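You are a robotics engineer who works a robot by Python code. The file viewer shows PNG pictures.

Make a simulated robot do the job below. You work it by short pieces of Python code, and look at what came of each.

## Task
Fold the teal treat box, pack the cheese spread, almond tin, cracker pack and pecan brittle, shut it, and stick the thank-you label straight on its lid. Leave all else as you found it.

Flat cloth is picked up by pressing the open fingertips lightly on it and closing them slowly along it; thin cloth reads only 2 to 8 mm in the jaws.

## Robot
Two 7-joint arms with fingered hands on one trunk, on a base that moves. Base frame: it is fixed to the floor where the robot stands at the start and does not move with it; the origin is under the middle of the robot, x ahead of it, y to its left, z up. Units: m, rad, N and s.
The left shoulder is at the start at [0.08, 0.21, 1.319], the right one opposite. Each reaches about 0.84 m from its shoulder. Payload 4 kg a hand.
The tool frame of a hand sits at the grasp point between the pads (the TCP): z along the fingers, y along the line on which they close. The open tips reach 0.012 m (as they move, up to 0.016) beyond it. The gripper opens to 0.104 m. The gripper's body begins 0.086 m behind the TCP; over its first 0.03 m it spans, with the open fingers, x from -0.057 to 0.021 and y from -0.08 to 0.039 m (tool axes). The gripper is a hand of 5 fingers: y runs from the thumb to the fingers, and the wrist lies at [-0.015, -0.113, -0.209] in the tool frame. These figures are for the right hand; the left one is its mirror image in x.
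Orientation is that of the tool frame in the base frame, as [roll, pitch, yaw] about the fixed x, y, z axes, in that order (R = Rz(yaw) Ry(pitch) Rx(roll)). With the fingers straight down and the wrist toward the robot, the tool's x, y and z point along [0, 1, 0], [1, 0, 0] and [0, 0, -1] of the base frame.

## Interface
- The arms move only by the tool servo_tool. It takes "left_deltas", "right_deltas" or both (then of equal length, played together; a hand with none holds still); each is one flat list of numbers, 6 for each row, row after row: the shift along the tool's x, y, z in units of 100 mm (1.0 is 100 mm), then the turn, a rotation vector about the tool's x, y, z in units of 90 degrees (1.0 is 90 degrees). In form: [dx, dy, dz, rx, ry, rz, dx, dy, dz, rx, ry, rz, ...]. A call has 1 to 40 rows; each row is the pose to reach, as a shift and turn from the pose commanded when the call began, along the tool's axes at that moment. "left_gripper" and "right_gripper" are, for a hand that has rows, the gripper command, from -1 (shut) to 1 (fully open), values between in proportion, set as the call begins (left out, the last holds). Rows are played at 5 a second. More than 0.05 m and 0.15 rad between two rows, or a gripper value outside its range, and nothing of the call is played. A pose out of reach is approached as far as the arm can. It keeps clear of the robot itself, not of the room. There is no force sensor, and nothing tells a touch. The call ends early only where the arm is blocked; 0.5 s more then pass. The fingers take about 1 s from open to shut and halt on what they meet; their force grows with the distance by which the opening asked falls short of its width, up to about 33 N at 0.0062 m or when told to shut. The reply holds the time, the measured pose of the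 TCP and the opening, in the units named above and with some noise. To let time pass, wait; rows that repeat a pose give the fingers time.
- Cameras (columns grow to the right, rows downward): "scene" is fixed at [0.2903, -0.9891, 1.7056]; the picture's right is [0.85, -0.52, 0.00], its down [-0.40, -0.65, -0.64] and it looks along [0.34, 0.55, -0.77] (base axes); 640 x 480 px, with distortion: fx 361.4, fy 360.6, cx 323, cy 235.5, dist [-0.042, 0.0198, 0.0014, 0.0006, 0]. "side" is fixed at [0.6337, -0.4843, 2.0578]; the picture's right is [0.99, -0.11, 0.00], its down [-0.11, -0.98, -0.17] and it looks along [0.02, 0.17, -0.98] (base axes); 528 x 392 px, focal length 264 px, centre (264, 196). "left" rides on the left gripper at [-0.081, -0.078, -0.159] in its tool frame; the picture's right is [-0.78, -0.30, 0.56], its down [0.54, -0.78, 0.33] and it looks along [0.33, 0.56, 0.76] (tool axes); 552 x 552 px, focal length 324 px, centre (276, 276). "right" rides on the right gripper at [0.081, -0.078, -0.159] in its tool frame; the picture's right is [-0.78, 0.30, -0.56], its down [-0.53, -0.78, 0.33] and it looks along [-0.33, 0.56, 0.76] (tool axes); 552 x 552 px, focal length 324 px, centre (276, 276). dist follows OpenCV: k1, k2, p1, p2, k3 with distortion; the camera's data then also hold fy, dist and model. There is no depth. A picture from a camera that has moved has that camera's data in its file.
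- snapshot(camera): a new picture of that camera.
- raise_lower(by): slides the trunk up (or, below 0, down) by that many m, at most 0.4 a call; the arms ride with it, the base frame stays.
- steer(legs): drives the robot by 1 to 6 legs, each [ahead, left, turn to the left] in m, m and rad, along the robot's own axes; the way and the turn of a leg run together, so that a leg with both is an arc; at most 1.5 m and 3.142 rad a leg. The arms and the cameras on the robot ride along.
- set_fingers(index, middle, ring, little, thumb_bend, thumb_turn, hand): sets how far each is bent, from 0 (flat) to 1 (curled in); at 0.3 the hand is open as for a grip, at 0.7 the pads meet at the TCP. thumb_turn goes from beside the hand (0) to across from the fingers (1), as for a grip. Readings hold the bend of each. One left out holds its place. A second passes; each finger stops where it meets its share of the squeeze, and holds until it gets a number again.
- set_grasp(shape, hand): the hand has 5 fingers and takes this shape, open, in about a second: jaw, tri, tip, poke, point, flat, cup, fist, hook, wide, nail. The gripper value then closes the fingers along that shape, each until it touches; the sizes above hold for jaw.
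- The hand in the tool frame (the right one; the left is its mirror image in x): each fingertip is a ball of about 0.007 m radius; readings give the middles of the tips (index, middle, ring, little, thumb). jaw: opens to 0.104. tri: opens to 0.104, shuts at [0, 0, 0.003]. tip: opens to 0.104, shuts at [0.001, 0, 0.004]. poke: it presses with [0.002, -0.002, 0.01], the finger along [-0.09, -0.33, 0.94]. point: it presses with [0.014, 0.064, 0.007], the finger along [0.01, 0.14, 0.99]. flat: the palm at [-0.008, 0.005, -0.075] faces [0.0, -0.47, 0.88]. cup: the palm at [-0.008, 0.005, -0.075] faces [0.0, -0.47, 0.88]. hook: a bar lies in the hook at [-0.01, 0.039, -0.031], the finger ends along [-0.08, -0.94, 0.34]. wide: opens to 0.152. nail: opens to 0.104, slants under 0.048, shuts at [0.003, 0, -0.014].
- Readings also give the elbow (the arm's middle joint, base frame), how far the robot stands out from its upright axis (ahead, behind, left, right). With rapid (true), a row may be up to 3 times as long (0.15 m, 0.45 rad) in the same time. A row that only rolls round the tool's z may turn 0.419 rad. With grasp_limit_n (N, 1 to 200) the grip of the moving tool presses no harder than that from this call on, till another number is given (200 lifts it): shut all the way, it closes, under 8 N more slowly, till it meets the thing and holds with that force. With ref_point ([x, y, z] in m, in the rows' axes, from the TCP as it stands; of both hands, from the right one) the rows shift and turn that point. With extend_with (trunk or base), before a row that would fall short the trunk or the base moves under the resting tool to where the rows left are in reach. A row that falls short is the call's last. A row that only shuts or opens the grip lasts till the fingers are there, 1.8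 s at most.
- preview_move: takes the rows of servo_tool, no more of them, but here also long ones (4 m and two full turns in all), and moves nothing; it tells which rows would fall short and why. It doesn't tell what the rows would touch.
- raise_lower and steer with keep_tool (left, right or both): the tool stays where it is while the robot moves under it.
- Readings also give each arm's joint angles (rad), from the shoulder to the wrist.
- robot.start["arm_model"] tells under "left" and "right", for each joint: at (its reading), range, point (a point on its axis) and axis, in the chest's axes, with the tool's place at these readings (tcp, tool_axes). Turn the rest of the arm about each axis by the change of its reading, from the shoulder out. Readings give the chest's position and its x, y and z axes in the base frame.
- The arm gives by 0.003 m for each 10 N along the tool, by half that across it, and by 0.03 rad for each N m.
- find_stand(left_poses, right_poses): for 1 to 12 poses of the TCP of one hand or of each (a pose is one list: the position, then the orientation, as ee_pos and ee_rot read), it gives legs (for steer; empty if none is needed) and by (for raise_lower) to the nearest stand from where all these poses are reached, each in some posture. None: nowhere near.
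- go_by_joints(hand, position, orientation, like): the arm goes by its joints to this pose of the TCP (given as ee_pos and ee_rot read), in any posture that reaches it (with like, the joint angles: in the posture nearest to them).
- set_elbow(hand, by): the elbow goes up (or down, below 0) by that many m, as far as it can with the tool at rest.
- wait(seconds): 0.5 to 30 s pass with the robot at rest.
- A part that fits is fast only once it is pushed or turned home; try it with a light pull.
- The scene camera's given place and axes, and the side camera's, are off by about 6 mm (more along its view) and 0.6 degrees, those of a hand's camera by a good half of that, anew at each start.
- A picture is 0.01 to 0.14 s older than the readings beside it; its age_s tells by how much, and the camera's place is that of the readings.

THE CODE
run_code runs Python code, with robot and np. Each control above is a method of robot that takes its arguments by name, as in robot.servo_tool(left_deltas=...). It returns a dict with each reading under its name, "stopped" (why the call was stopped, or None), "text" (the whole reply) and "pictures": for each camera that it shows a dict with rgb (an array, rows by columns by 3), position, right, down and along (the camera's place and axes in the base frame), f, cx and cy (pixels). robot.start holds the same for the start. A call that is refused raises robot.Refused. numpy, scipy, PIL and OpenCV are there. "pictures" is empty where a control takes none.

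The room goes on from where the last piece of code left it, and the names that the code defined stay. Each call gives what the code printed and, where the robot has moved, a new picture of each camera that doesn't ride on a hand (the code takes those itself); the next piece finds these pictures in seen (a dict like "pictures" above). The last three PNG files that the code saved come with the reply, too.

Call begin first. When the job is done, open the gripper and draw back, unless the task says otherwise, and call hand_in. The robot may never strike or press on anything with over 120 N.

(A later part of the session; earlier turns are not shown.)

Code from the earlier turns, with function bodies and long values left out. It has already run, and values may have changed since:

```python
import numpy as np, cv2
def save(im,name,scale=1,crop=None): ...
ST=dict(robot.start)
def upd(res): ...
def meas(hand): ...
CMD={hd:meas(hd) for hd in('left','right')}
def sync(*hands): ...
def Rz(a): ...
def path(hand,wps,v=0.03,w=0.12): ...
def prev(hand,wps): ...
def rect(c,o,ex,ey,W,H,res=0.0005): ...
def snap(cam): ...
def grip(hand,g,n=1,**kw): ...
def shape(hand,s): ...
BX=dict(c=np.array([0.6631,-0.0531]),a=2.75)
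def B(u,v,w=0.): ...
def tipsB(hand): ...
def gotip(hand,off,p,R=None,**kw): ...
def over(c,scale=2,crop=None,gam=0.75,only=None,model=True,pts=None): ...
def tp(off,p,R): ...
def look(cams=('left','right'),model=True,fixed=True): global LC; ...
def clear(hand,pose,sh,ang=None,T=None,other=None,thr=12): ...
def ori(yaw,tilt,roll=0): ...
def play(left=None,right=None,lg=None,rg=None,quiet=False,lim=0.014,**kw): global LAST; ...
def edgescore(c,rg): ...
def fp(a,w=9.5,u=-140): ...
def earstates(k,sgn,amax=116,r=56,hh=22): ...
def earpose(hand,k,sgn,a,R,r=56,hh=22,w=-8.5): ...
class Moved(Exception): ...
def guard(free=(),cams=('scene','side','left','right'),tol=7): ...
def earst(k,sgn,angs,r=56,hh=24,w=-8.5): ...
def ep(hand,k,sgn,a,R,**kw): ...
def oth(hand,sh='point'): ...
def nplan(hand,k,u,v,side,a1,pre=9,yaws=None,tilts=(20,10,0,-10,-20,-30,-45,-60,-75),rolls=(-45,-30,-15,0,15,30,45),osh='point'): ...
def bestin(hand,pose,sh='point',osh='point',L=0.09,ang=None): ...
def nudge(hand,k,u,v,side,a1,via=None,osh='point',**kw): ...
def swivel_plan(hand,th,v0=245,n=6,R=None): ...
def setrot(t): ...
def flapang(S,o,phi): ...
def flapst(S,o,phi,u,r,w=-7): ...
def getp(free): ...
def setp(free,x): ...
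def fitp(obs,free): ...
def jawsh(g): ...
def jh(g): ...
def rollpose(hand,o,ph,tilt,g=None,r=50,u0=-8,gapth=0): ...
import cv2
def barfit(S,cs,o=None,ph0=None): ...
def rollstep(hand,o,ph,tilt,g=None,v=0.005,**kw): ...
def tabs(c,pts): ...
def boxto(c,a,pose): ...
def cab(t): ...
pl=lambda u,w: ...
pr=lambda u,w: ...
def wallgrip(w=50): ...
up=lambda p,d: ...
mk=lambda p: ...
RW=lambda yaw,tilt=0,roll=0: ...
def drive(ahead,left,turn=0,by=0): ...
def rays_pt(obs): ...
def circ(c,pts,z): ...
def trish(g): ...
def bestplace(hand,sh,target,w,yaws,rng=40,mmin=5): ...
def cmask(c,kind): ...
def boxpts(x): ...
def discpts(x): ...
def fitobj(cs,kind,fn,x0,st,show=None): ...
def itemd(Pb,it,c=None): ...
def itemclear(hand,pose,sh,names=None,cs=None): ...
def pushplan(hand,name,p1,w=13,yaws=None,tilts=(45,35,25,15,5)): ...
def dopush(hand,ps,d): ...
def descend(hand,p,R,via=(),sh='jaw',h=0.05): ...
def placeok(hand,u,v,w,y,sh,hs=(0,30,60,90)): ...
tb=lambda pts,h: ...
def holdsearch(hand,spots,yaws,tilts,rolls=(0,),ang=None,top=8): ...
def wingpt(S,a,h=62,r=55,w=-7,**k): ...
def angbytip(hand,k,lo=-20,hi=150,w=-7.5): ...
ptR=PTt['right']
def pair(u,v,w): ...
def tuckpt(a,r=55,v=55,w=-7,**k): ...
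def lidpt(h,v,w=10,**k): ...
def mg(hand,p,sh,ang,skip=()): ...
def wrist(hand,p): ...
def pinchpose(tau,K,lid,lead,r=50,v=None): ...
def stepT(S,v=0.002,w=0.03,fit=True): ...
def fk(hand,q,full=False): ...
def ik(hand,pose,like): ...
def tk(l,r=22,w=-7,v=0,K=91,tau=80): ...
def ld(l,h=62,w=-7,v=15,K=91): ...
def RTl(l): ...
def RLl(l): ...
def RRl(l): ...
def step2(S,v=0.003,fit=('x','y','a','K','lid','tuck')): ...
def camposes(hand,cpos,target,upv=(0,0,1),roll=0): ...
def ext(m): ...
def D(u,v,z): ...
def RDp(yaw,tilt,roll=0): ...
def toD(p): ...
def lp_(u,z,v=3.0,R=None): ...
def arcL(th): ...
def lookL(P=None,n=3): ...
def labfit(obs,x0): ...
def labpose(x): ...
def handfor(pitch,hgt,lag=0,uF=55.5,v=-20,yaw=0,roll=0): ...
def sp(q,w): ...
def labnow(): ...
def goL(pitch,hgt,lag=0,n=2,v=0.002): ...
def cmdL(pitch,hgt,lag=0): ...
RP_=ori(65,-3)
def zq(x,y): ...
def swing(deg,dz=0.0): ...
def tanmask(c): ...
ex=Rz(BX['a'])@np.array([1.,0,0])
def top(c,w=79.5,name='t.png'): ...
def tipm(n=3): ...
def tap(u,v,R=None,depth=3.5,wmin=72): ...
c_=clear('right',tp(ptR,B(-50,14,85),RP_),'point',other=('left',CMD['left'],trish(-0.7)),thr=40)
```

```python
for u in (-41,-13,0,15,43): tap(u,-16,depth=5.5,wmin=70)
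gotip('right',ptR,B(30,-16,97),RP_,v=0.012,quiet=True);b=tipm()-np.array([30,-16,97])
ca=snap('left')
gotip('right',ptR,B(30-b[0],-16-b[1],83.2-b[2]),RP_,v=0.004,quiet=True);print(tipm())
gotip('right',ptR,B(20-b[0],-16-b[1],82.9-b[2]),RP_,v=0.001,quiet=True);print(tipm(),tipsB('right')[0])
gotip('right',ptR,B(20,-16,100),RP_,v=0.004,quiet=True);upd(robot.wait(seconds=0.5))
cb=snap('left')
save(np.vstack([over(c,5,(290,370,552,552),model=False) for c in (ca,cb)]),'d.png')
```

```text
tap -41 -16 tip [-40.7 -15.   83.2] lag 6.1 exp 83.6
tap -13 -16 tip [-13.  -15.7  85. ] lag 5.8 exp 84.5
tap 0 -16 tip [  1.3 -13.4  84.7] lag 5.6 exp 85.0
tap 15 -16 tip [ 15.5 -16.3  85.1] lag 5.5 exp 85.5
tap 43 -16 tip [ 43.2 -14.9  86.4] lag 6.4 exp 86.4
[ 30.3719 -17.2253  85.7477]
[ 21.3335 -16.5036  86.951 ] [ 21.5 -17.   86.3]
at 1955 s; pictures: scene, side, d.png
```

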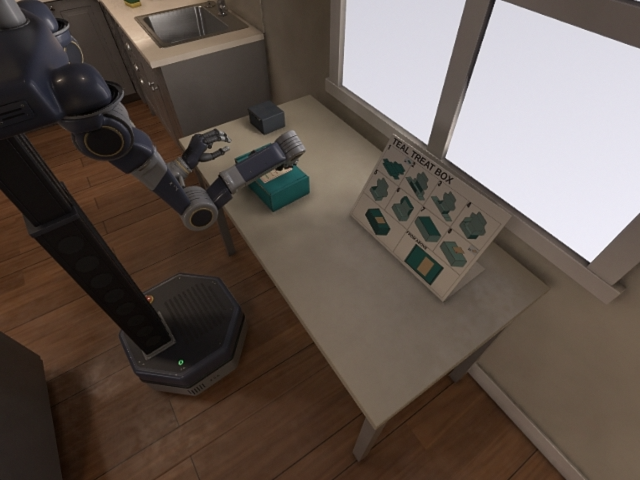

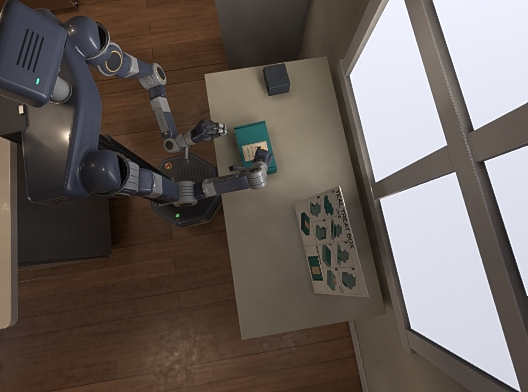

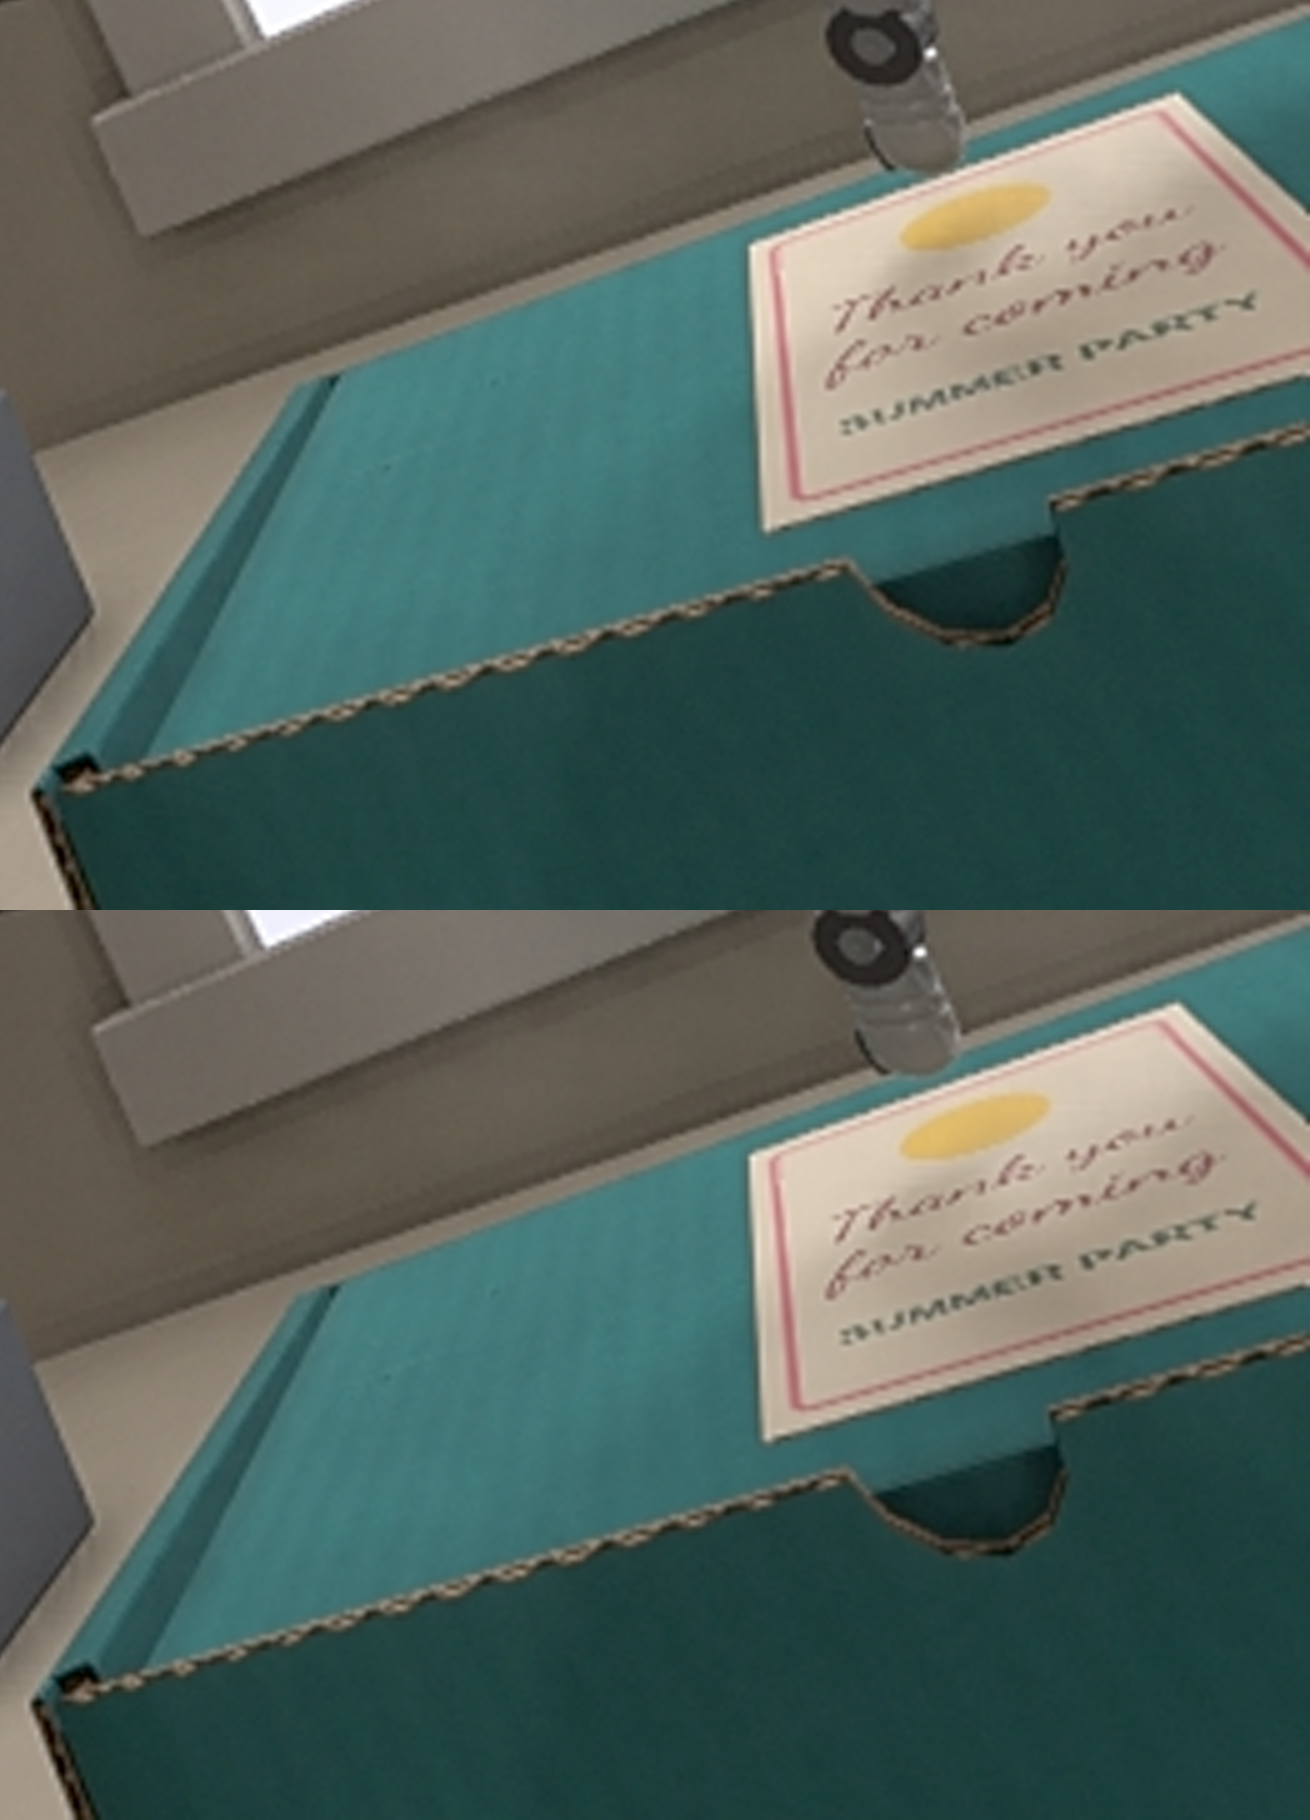

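```python
def ws_(u): return 86.6-(50-u)*0.031
for v in (-16,1,-33):
    gotip('right',ptR,B(51,v,97),RP_,v=0.012,quiet=True);b=tipm()-np.array([51,v,97])
    gotip('right',ptR,B(*(np.array([51,v,ws_(51)-3])-b)),RP_,v=0.004,quiet=True)
    gotip('right',ptR,B(*(np.array([-51,v,ws_(-51)-3])-b)),RP_,v=0.003,quiet=True);print(tipm())
    gotip('right',ptR,B(-50,v,100),RP_,v=0.005,quiet=True)
upd(robot.wait(seconds=0.5))
cb=snap('left')
save(np.vstack([over(c,5,(290,370,552,552),model=False) for c in (ca,cb)]),'d.png')
wp=[tp(ptR,B(0,-40,140),RP_),tp(ptR,B(105,-40,150),ori(65,-3))]
r=prev('right',wp)
if 'every row' in r['text']: play(right=path('right',wp,0.02,0.08))
upd(robot.wait(seconds=0.6))
look(('right',),model=False,fixed=False)
ey=Rz(BX['a'])@np.array([0,1.,0]);eu=ex*np.cos(0.034)+np.array([0,0,np.sin(0.034)])
save(rect(LC['right'],B(100,140,81.3),-ey,-eu,0.28,0.2,0.00025),'t.png')
```

```text
[-46.4511 -18.8481  82.9853]
[-47.9319   1.3364  82.9651]
[-50.4268 -33.0058  82.5585]
every row is in reach
right fingertips at the last pose, as now bent (base frame): [[0.755, -0.076, 0.95], [0.754, -0.152, 1.004], [0.768, -0.16, 1.008], [0.78, -0.163, 1.013], [0.741, -0.106, 0.975]]
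right [ 0.7485 -0.1399  0.9456] err mm [-0.2 -0.3 -0.2] deg [-0.2  0.1  0.1] gap 0.0959
at 1997 s; pictures: scene, side, d.png, r.png, t.png
```

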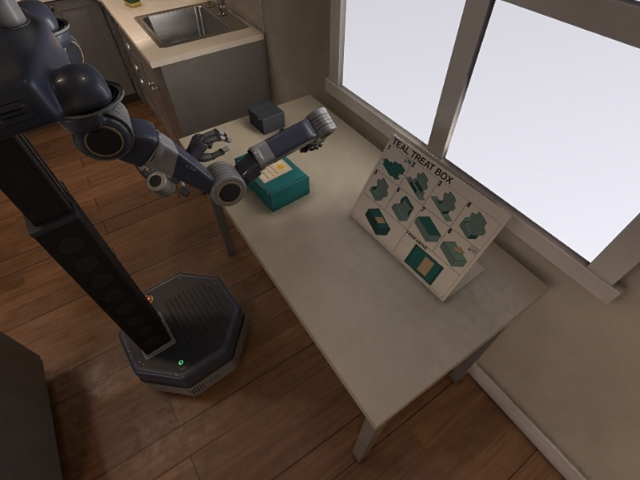

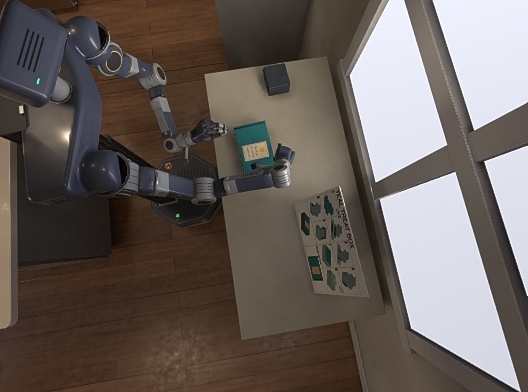

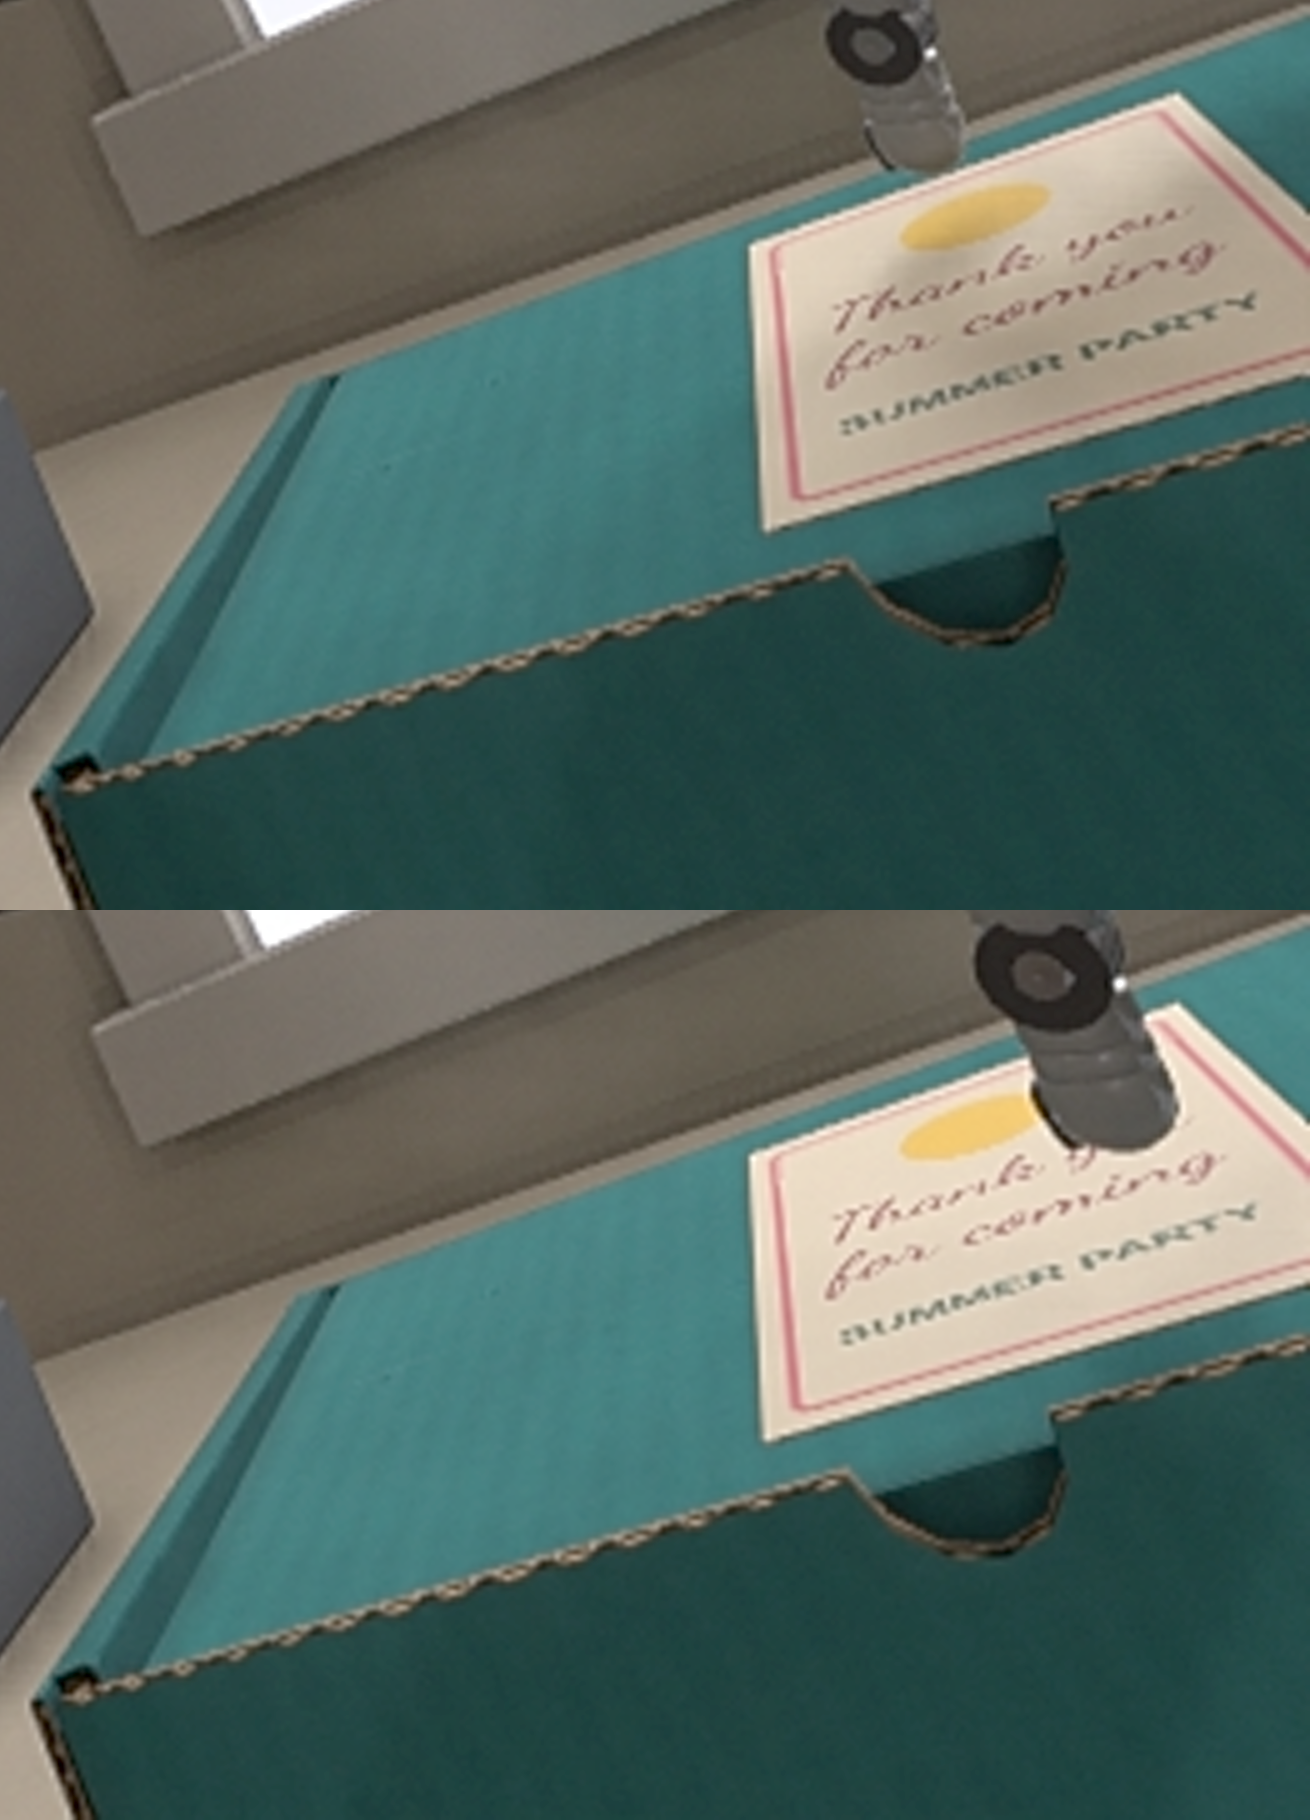

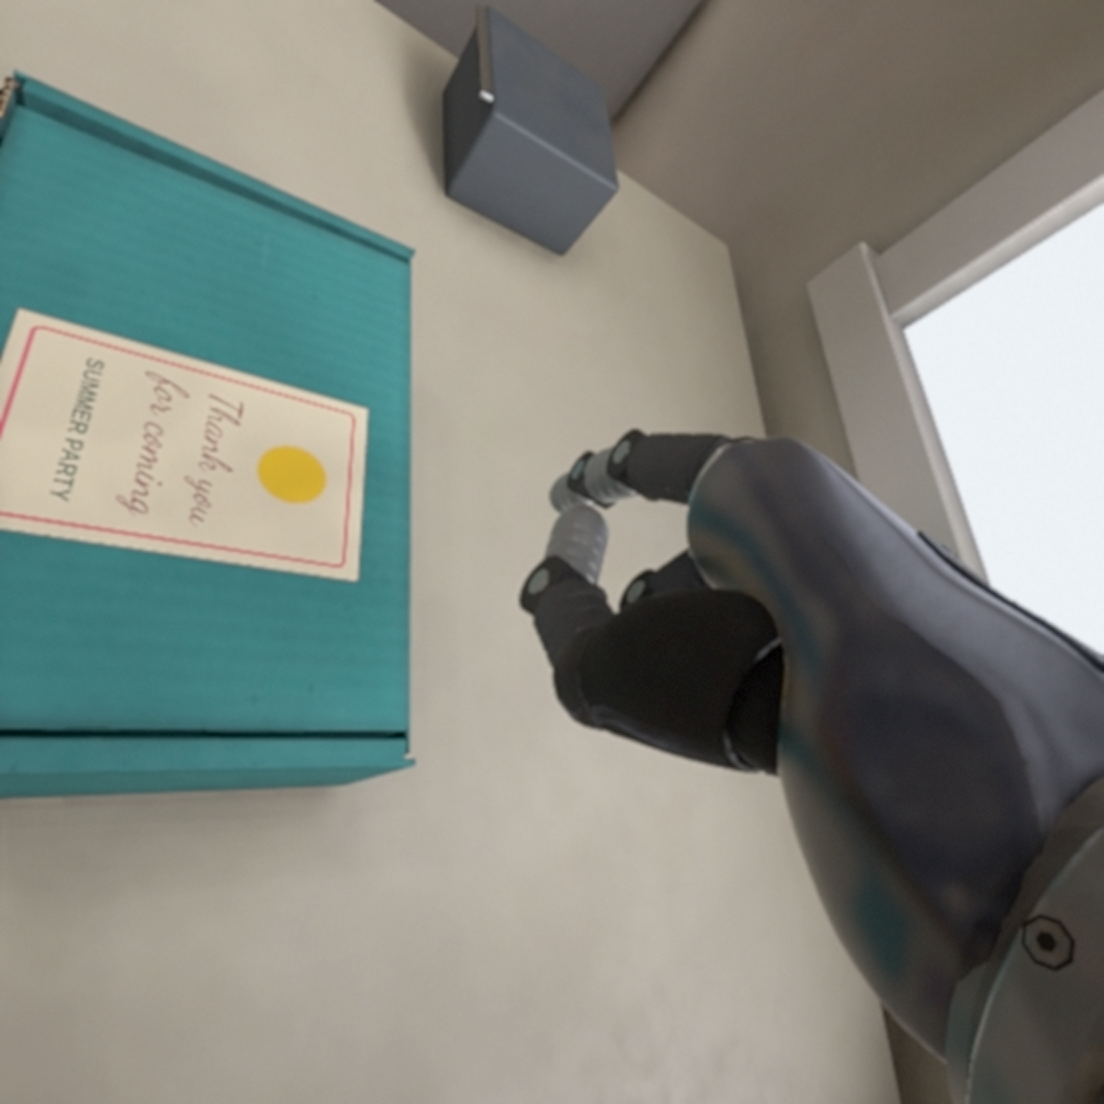

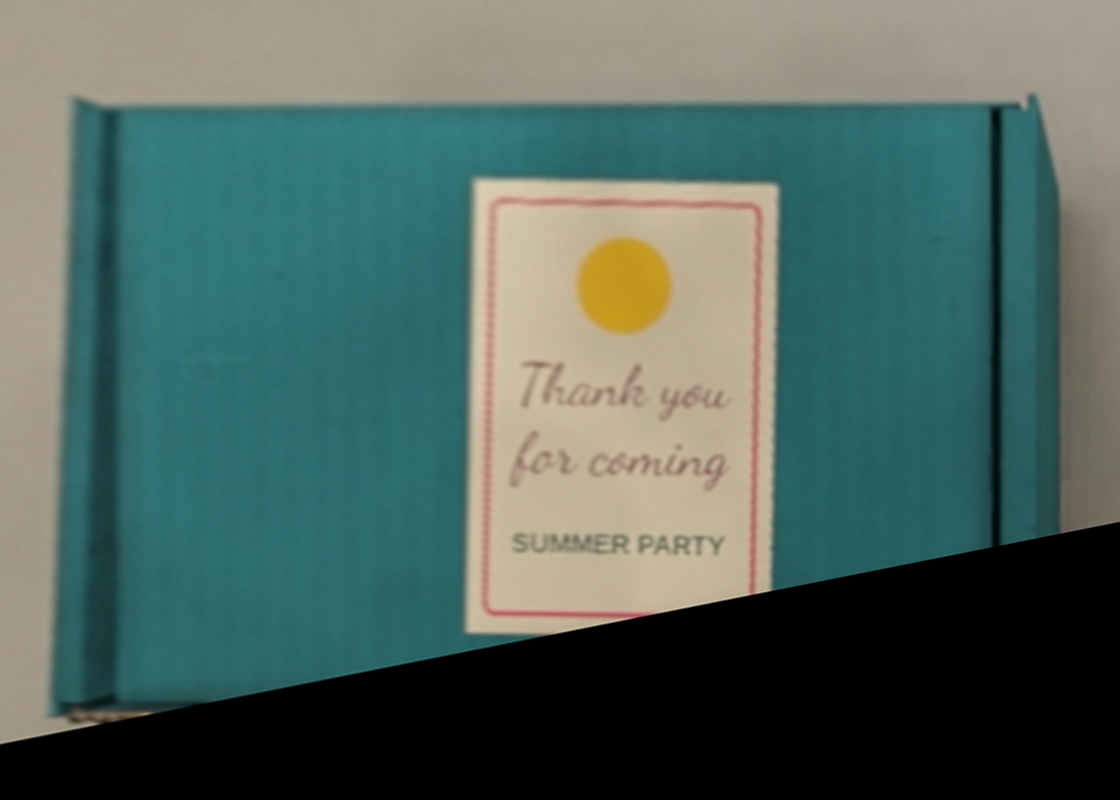

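```python
wp=[tp(ptR,B(80,-90,220),ori(60,-8)),tp(ptR,B(0,-190,240),ori(45,-20))]
r=prev('right',wp)
if 'every row' in r['text']: play(right=path('right',wp,0.02,0.08))
wl=[(CMD['left'][0]+[0,0.10,0.04],CMD['left'][1])]
r=prev('left',wl)
if 'every row' in r['text']: play(left=path('left',wl,0.02,0.08))
r=upd(robot.steer(legs=[[-0.12,0,0]]));print(r['stopped']);sync()
print(meas('left')[0],meas('right')[0])
```

```text
every row is in reach
right fingertips at the last pose, as now bent (base frame): [[0.668, -0.237, 1.04], [0.633, -0.318, 1.07], [0.643, -0.331, 1.073], [0.652, -0.339, 1.078], [0.641, -0.265, 1.054]]
right [ 0.6415 -0.2922  1.0176] err mm [-0.9 -0.7 -0.1] deg [-0.2  0.1  0.2] gap 0.0959
left hand would fall short: row 1 (row 1: joint 3 at its end (1 is at the shoulder); short by 0.022 m and 0.0 rad; another posture of the arm reaches the last pose; with extend_with the robot looks for a place from which the rows are in reach)
left fingertips at the last pose, as now bent (base frame): [[0.532, 0.089, 1.053], [0.53, 0.106, 1.053], [0.455, 0.112, 1.049], [0.449, 0.124, 1.049], [0.522, 0.094, 1.025]]
None
[ 0.4046 -0.0209  0.9944] [ 0.5241 -0.3048  1.0179]
at 2002 s; pictures: scene, side
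```

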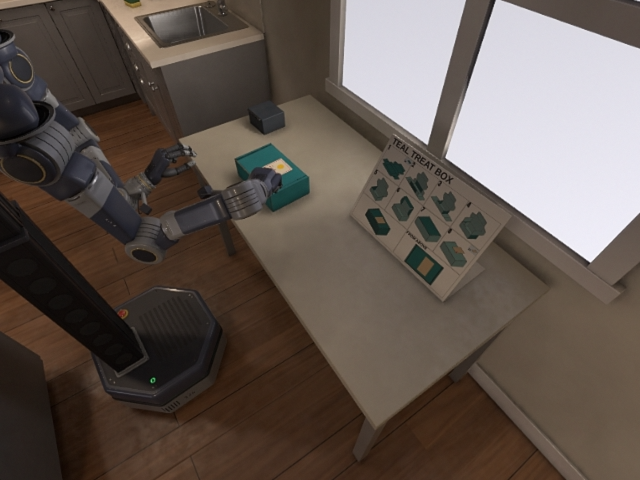

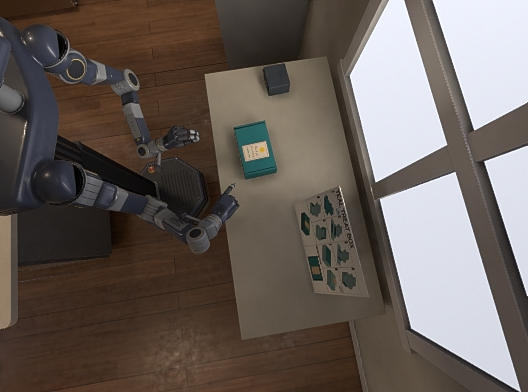

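```python
shape('right','jaw');shape('left','jaw')
grip('right',1,2);grip('left',1,2)
upd(robot.wait(seconds=10))
print(ST['left_finger_gap'],ST['right_finger_gap'])
cs=snap('scene');cd=snap('side');cr=snap('right')
p0=robot.start['pictures']
save(np.vstack([np.hstack([p0['scene']['rgb'],cs['rgb']]),np.hstack([cv2.resize(p0['side']['rgb'],(640,475)),cv2.resize(cd['rgb'],(640,475))])]),'cmp.png')
save(over(cr,model=False),'r.png')
save(over(cs,7,(345,200,520,305),model=False),'card.png')
```

```text
0.1029 0.0983
at 2015 s; pictures: scene, side, cmp.png, r.png, card.png
```

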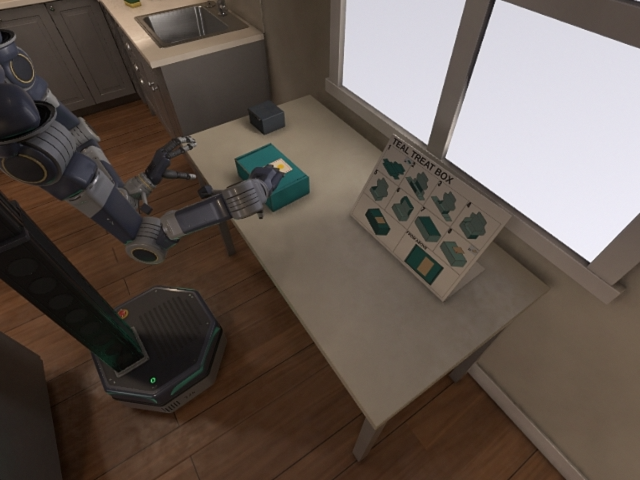

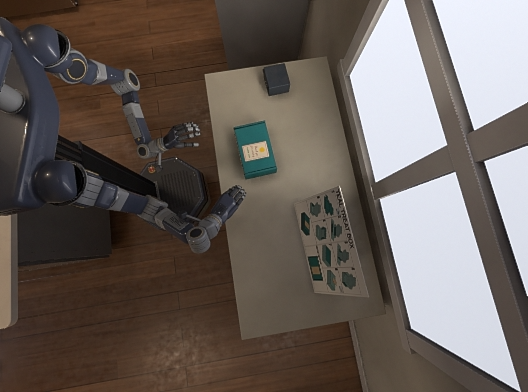

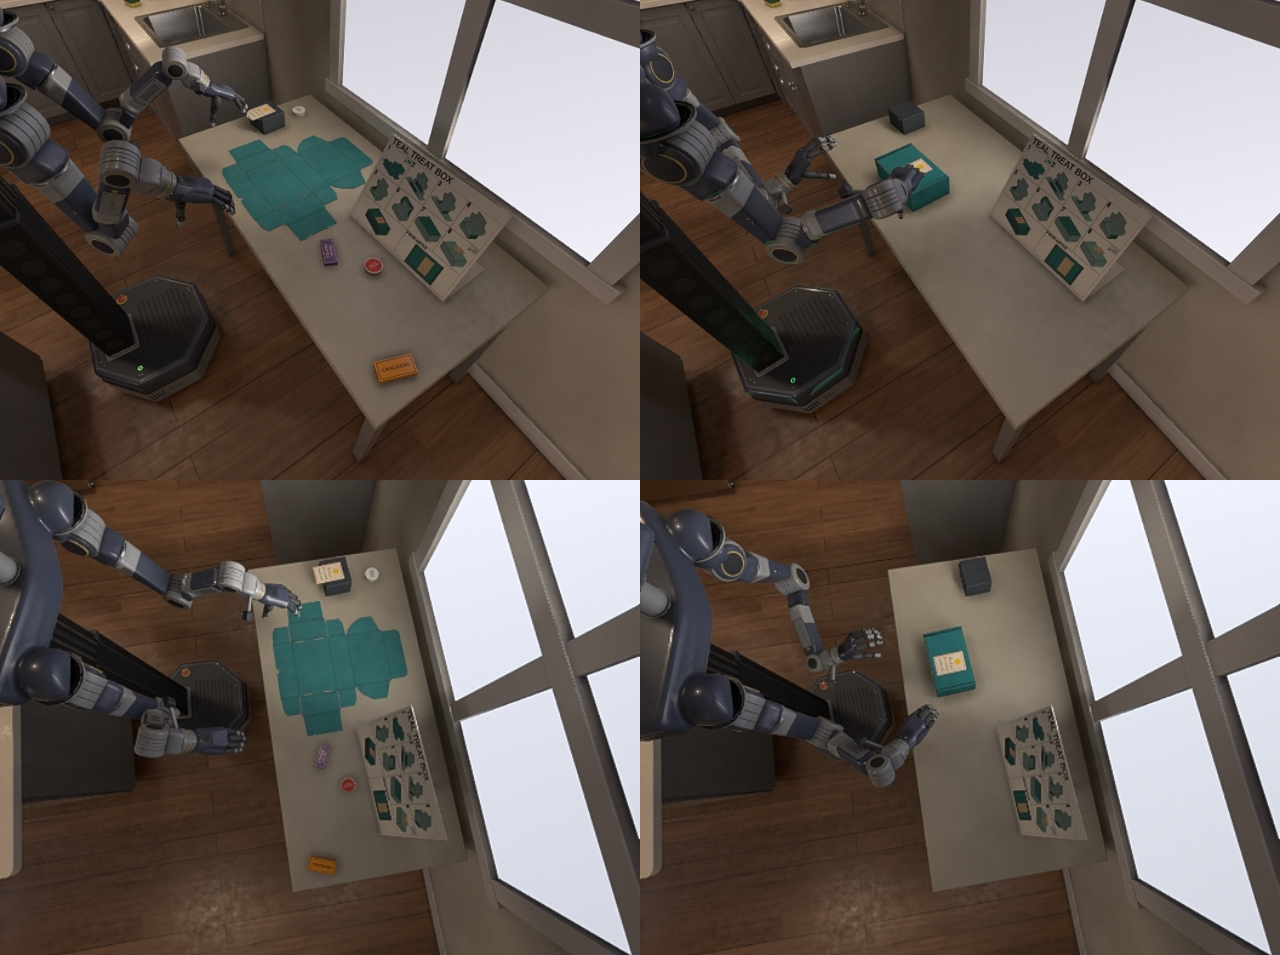

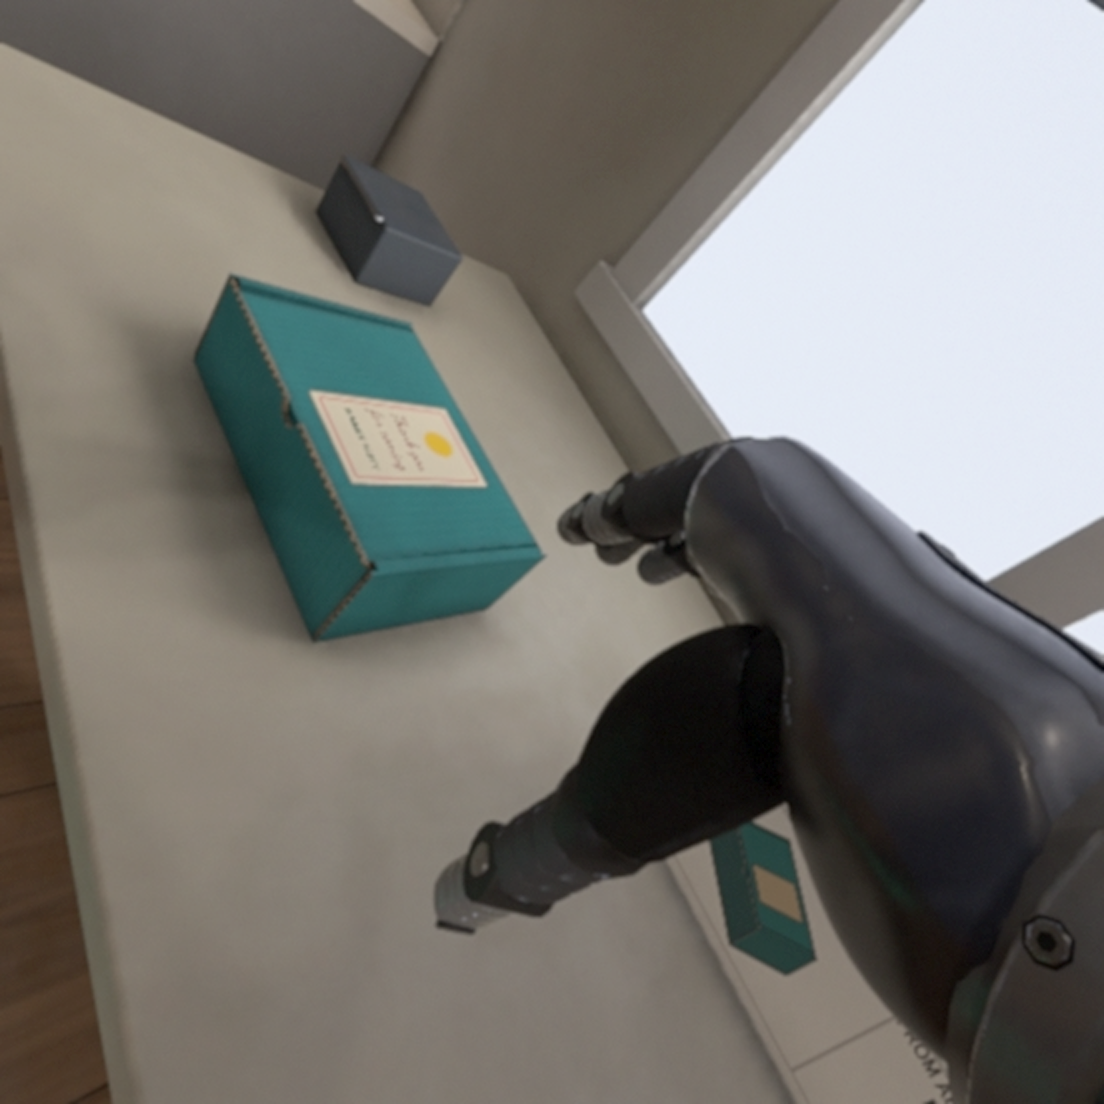

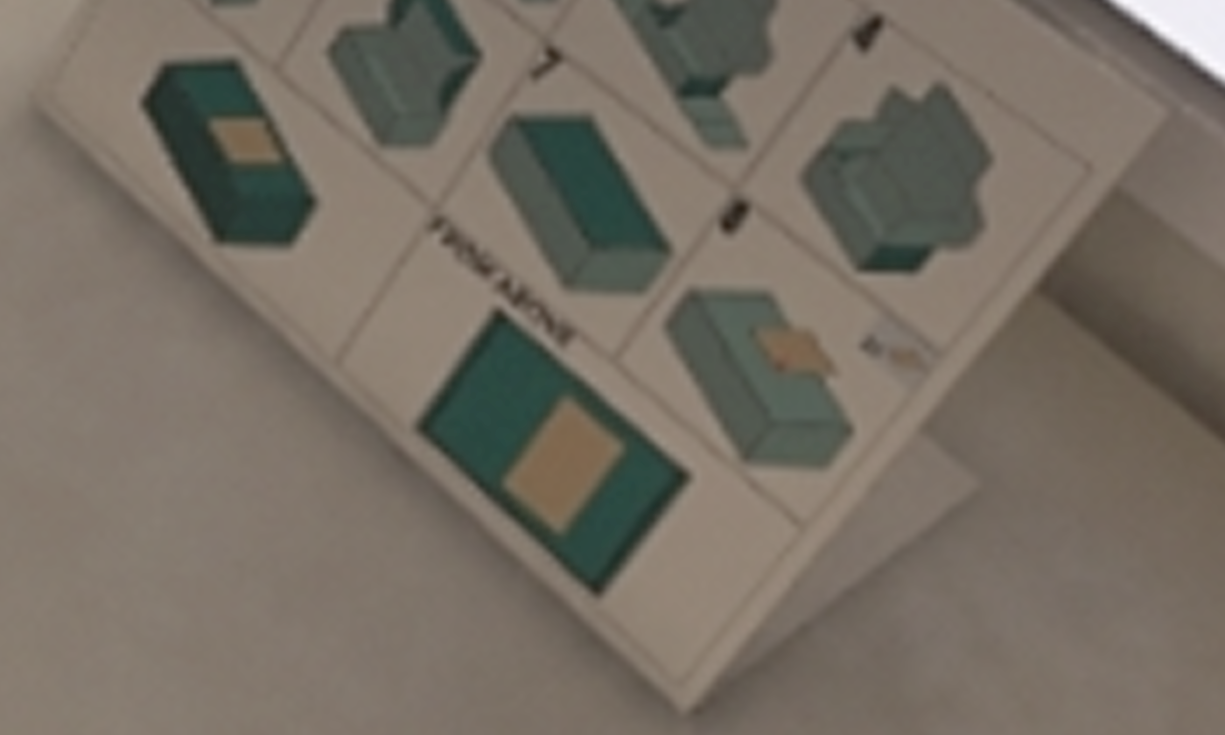

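Request:
hand_in()

```text
Handed in.
```

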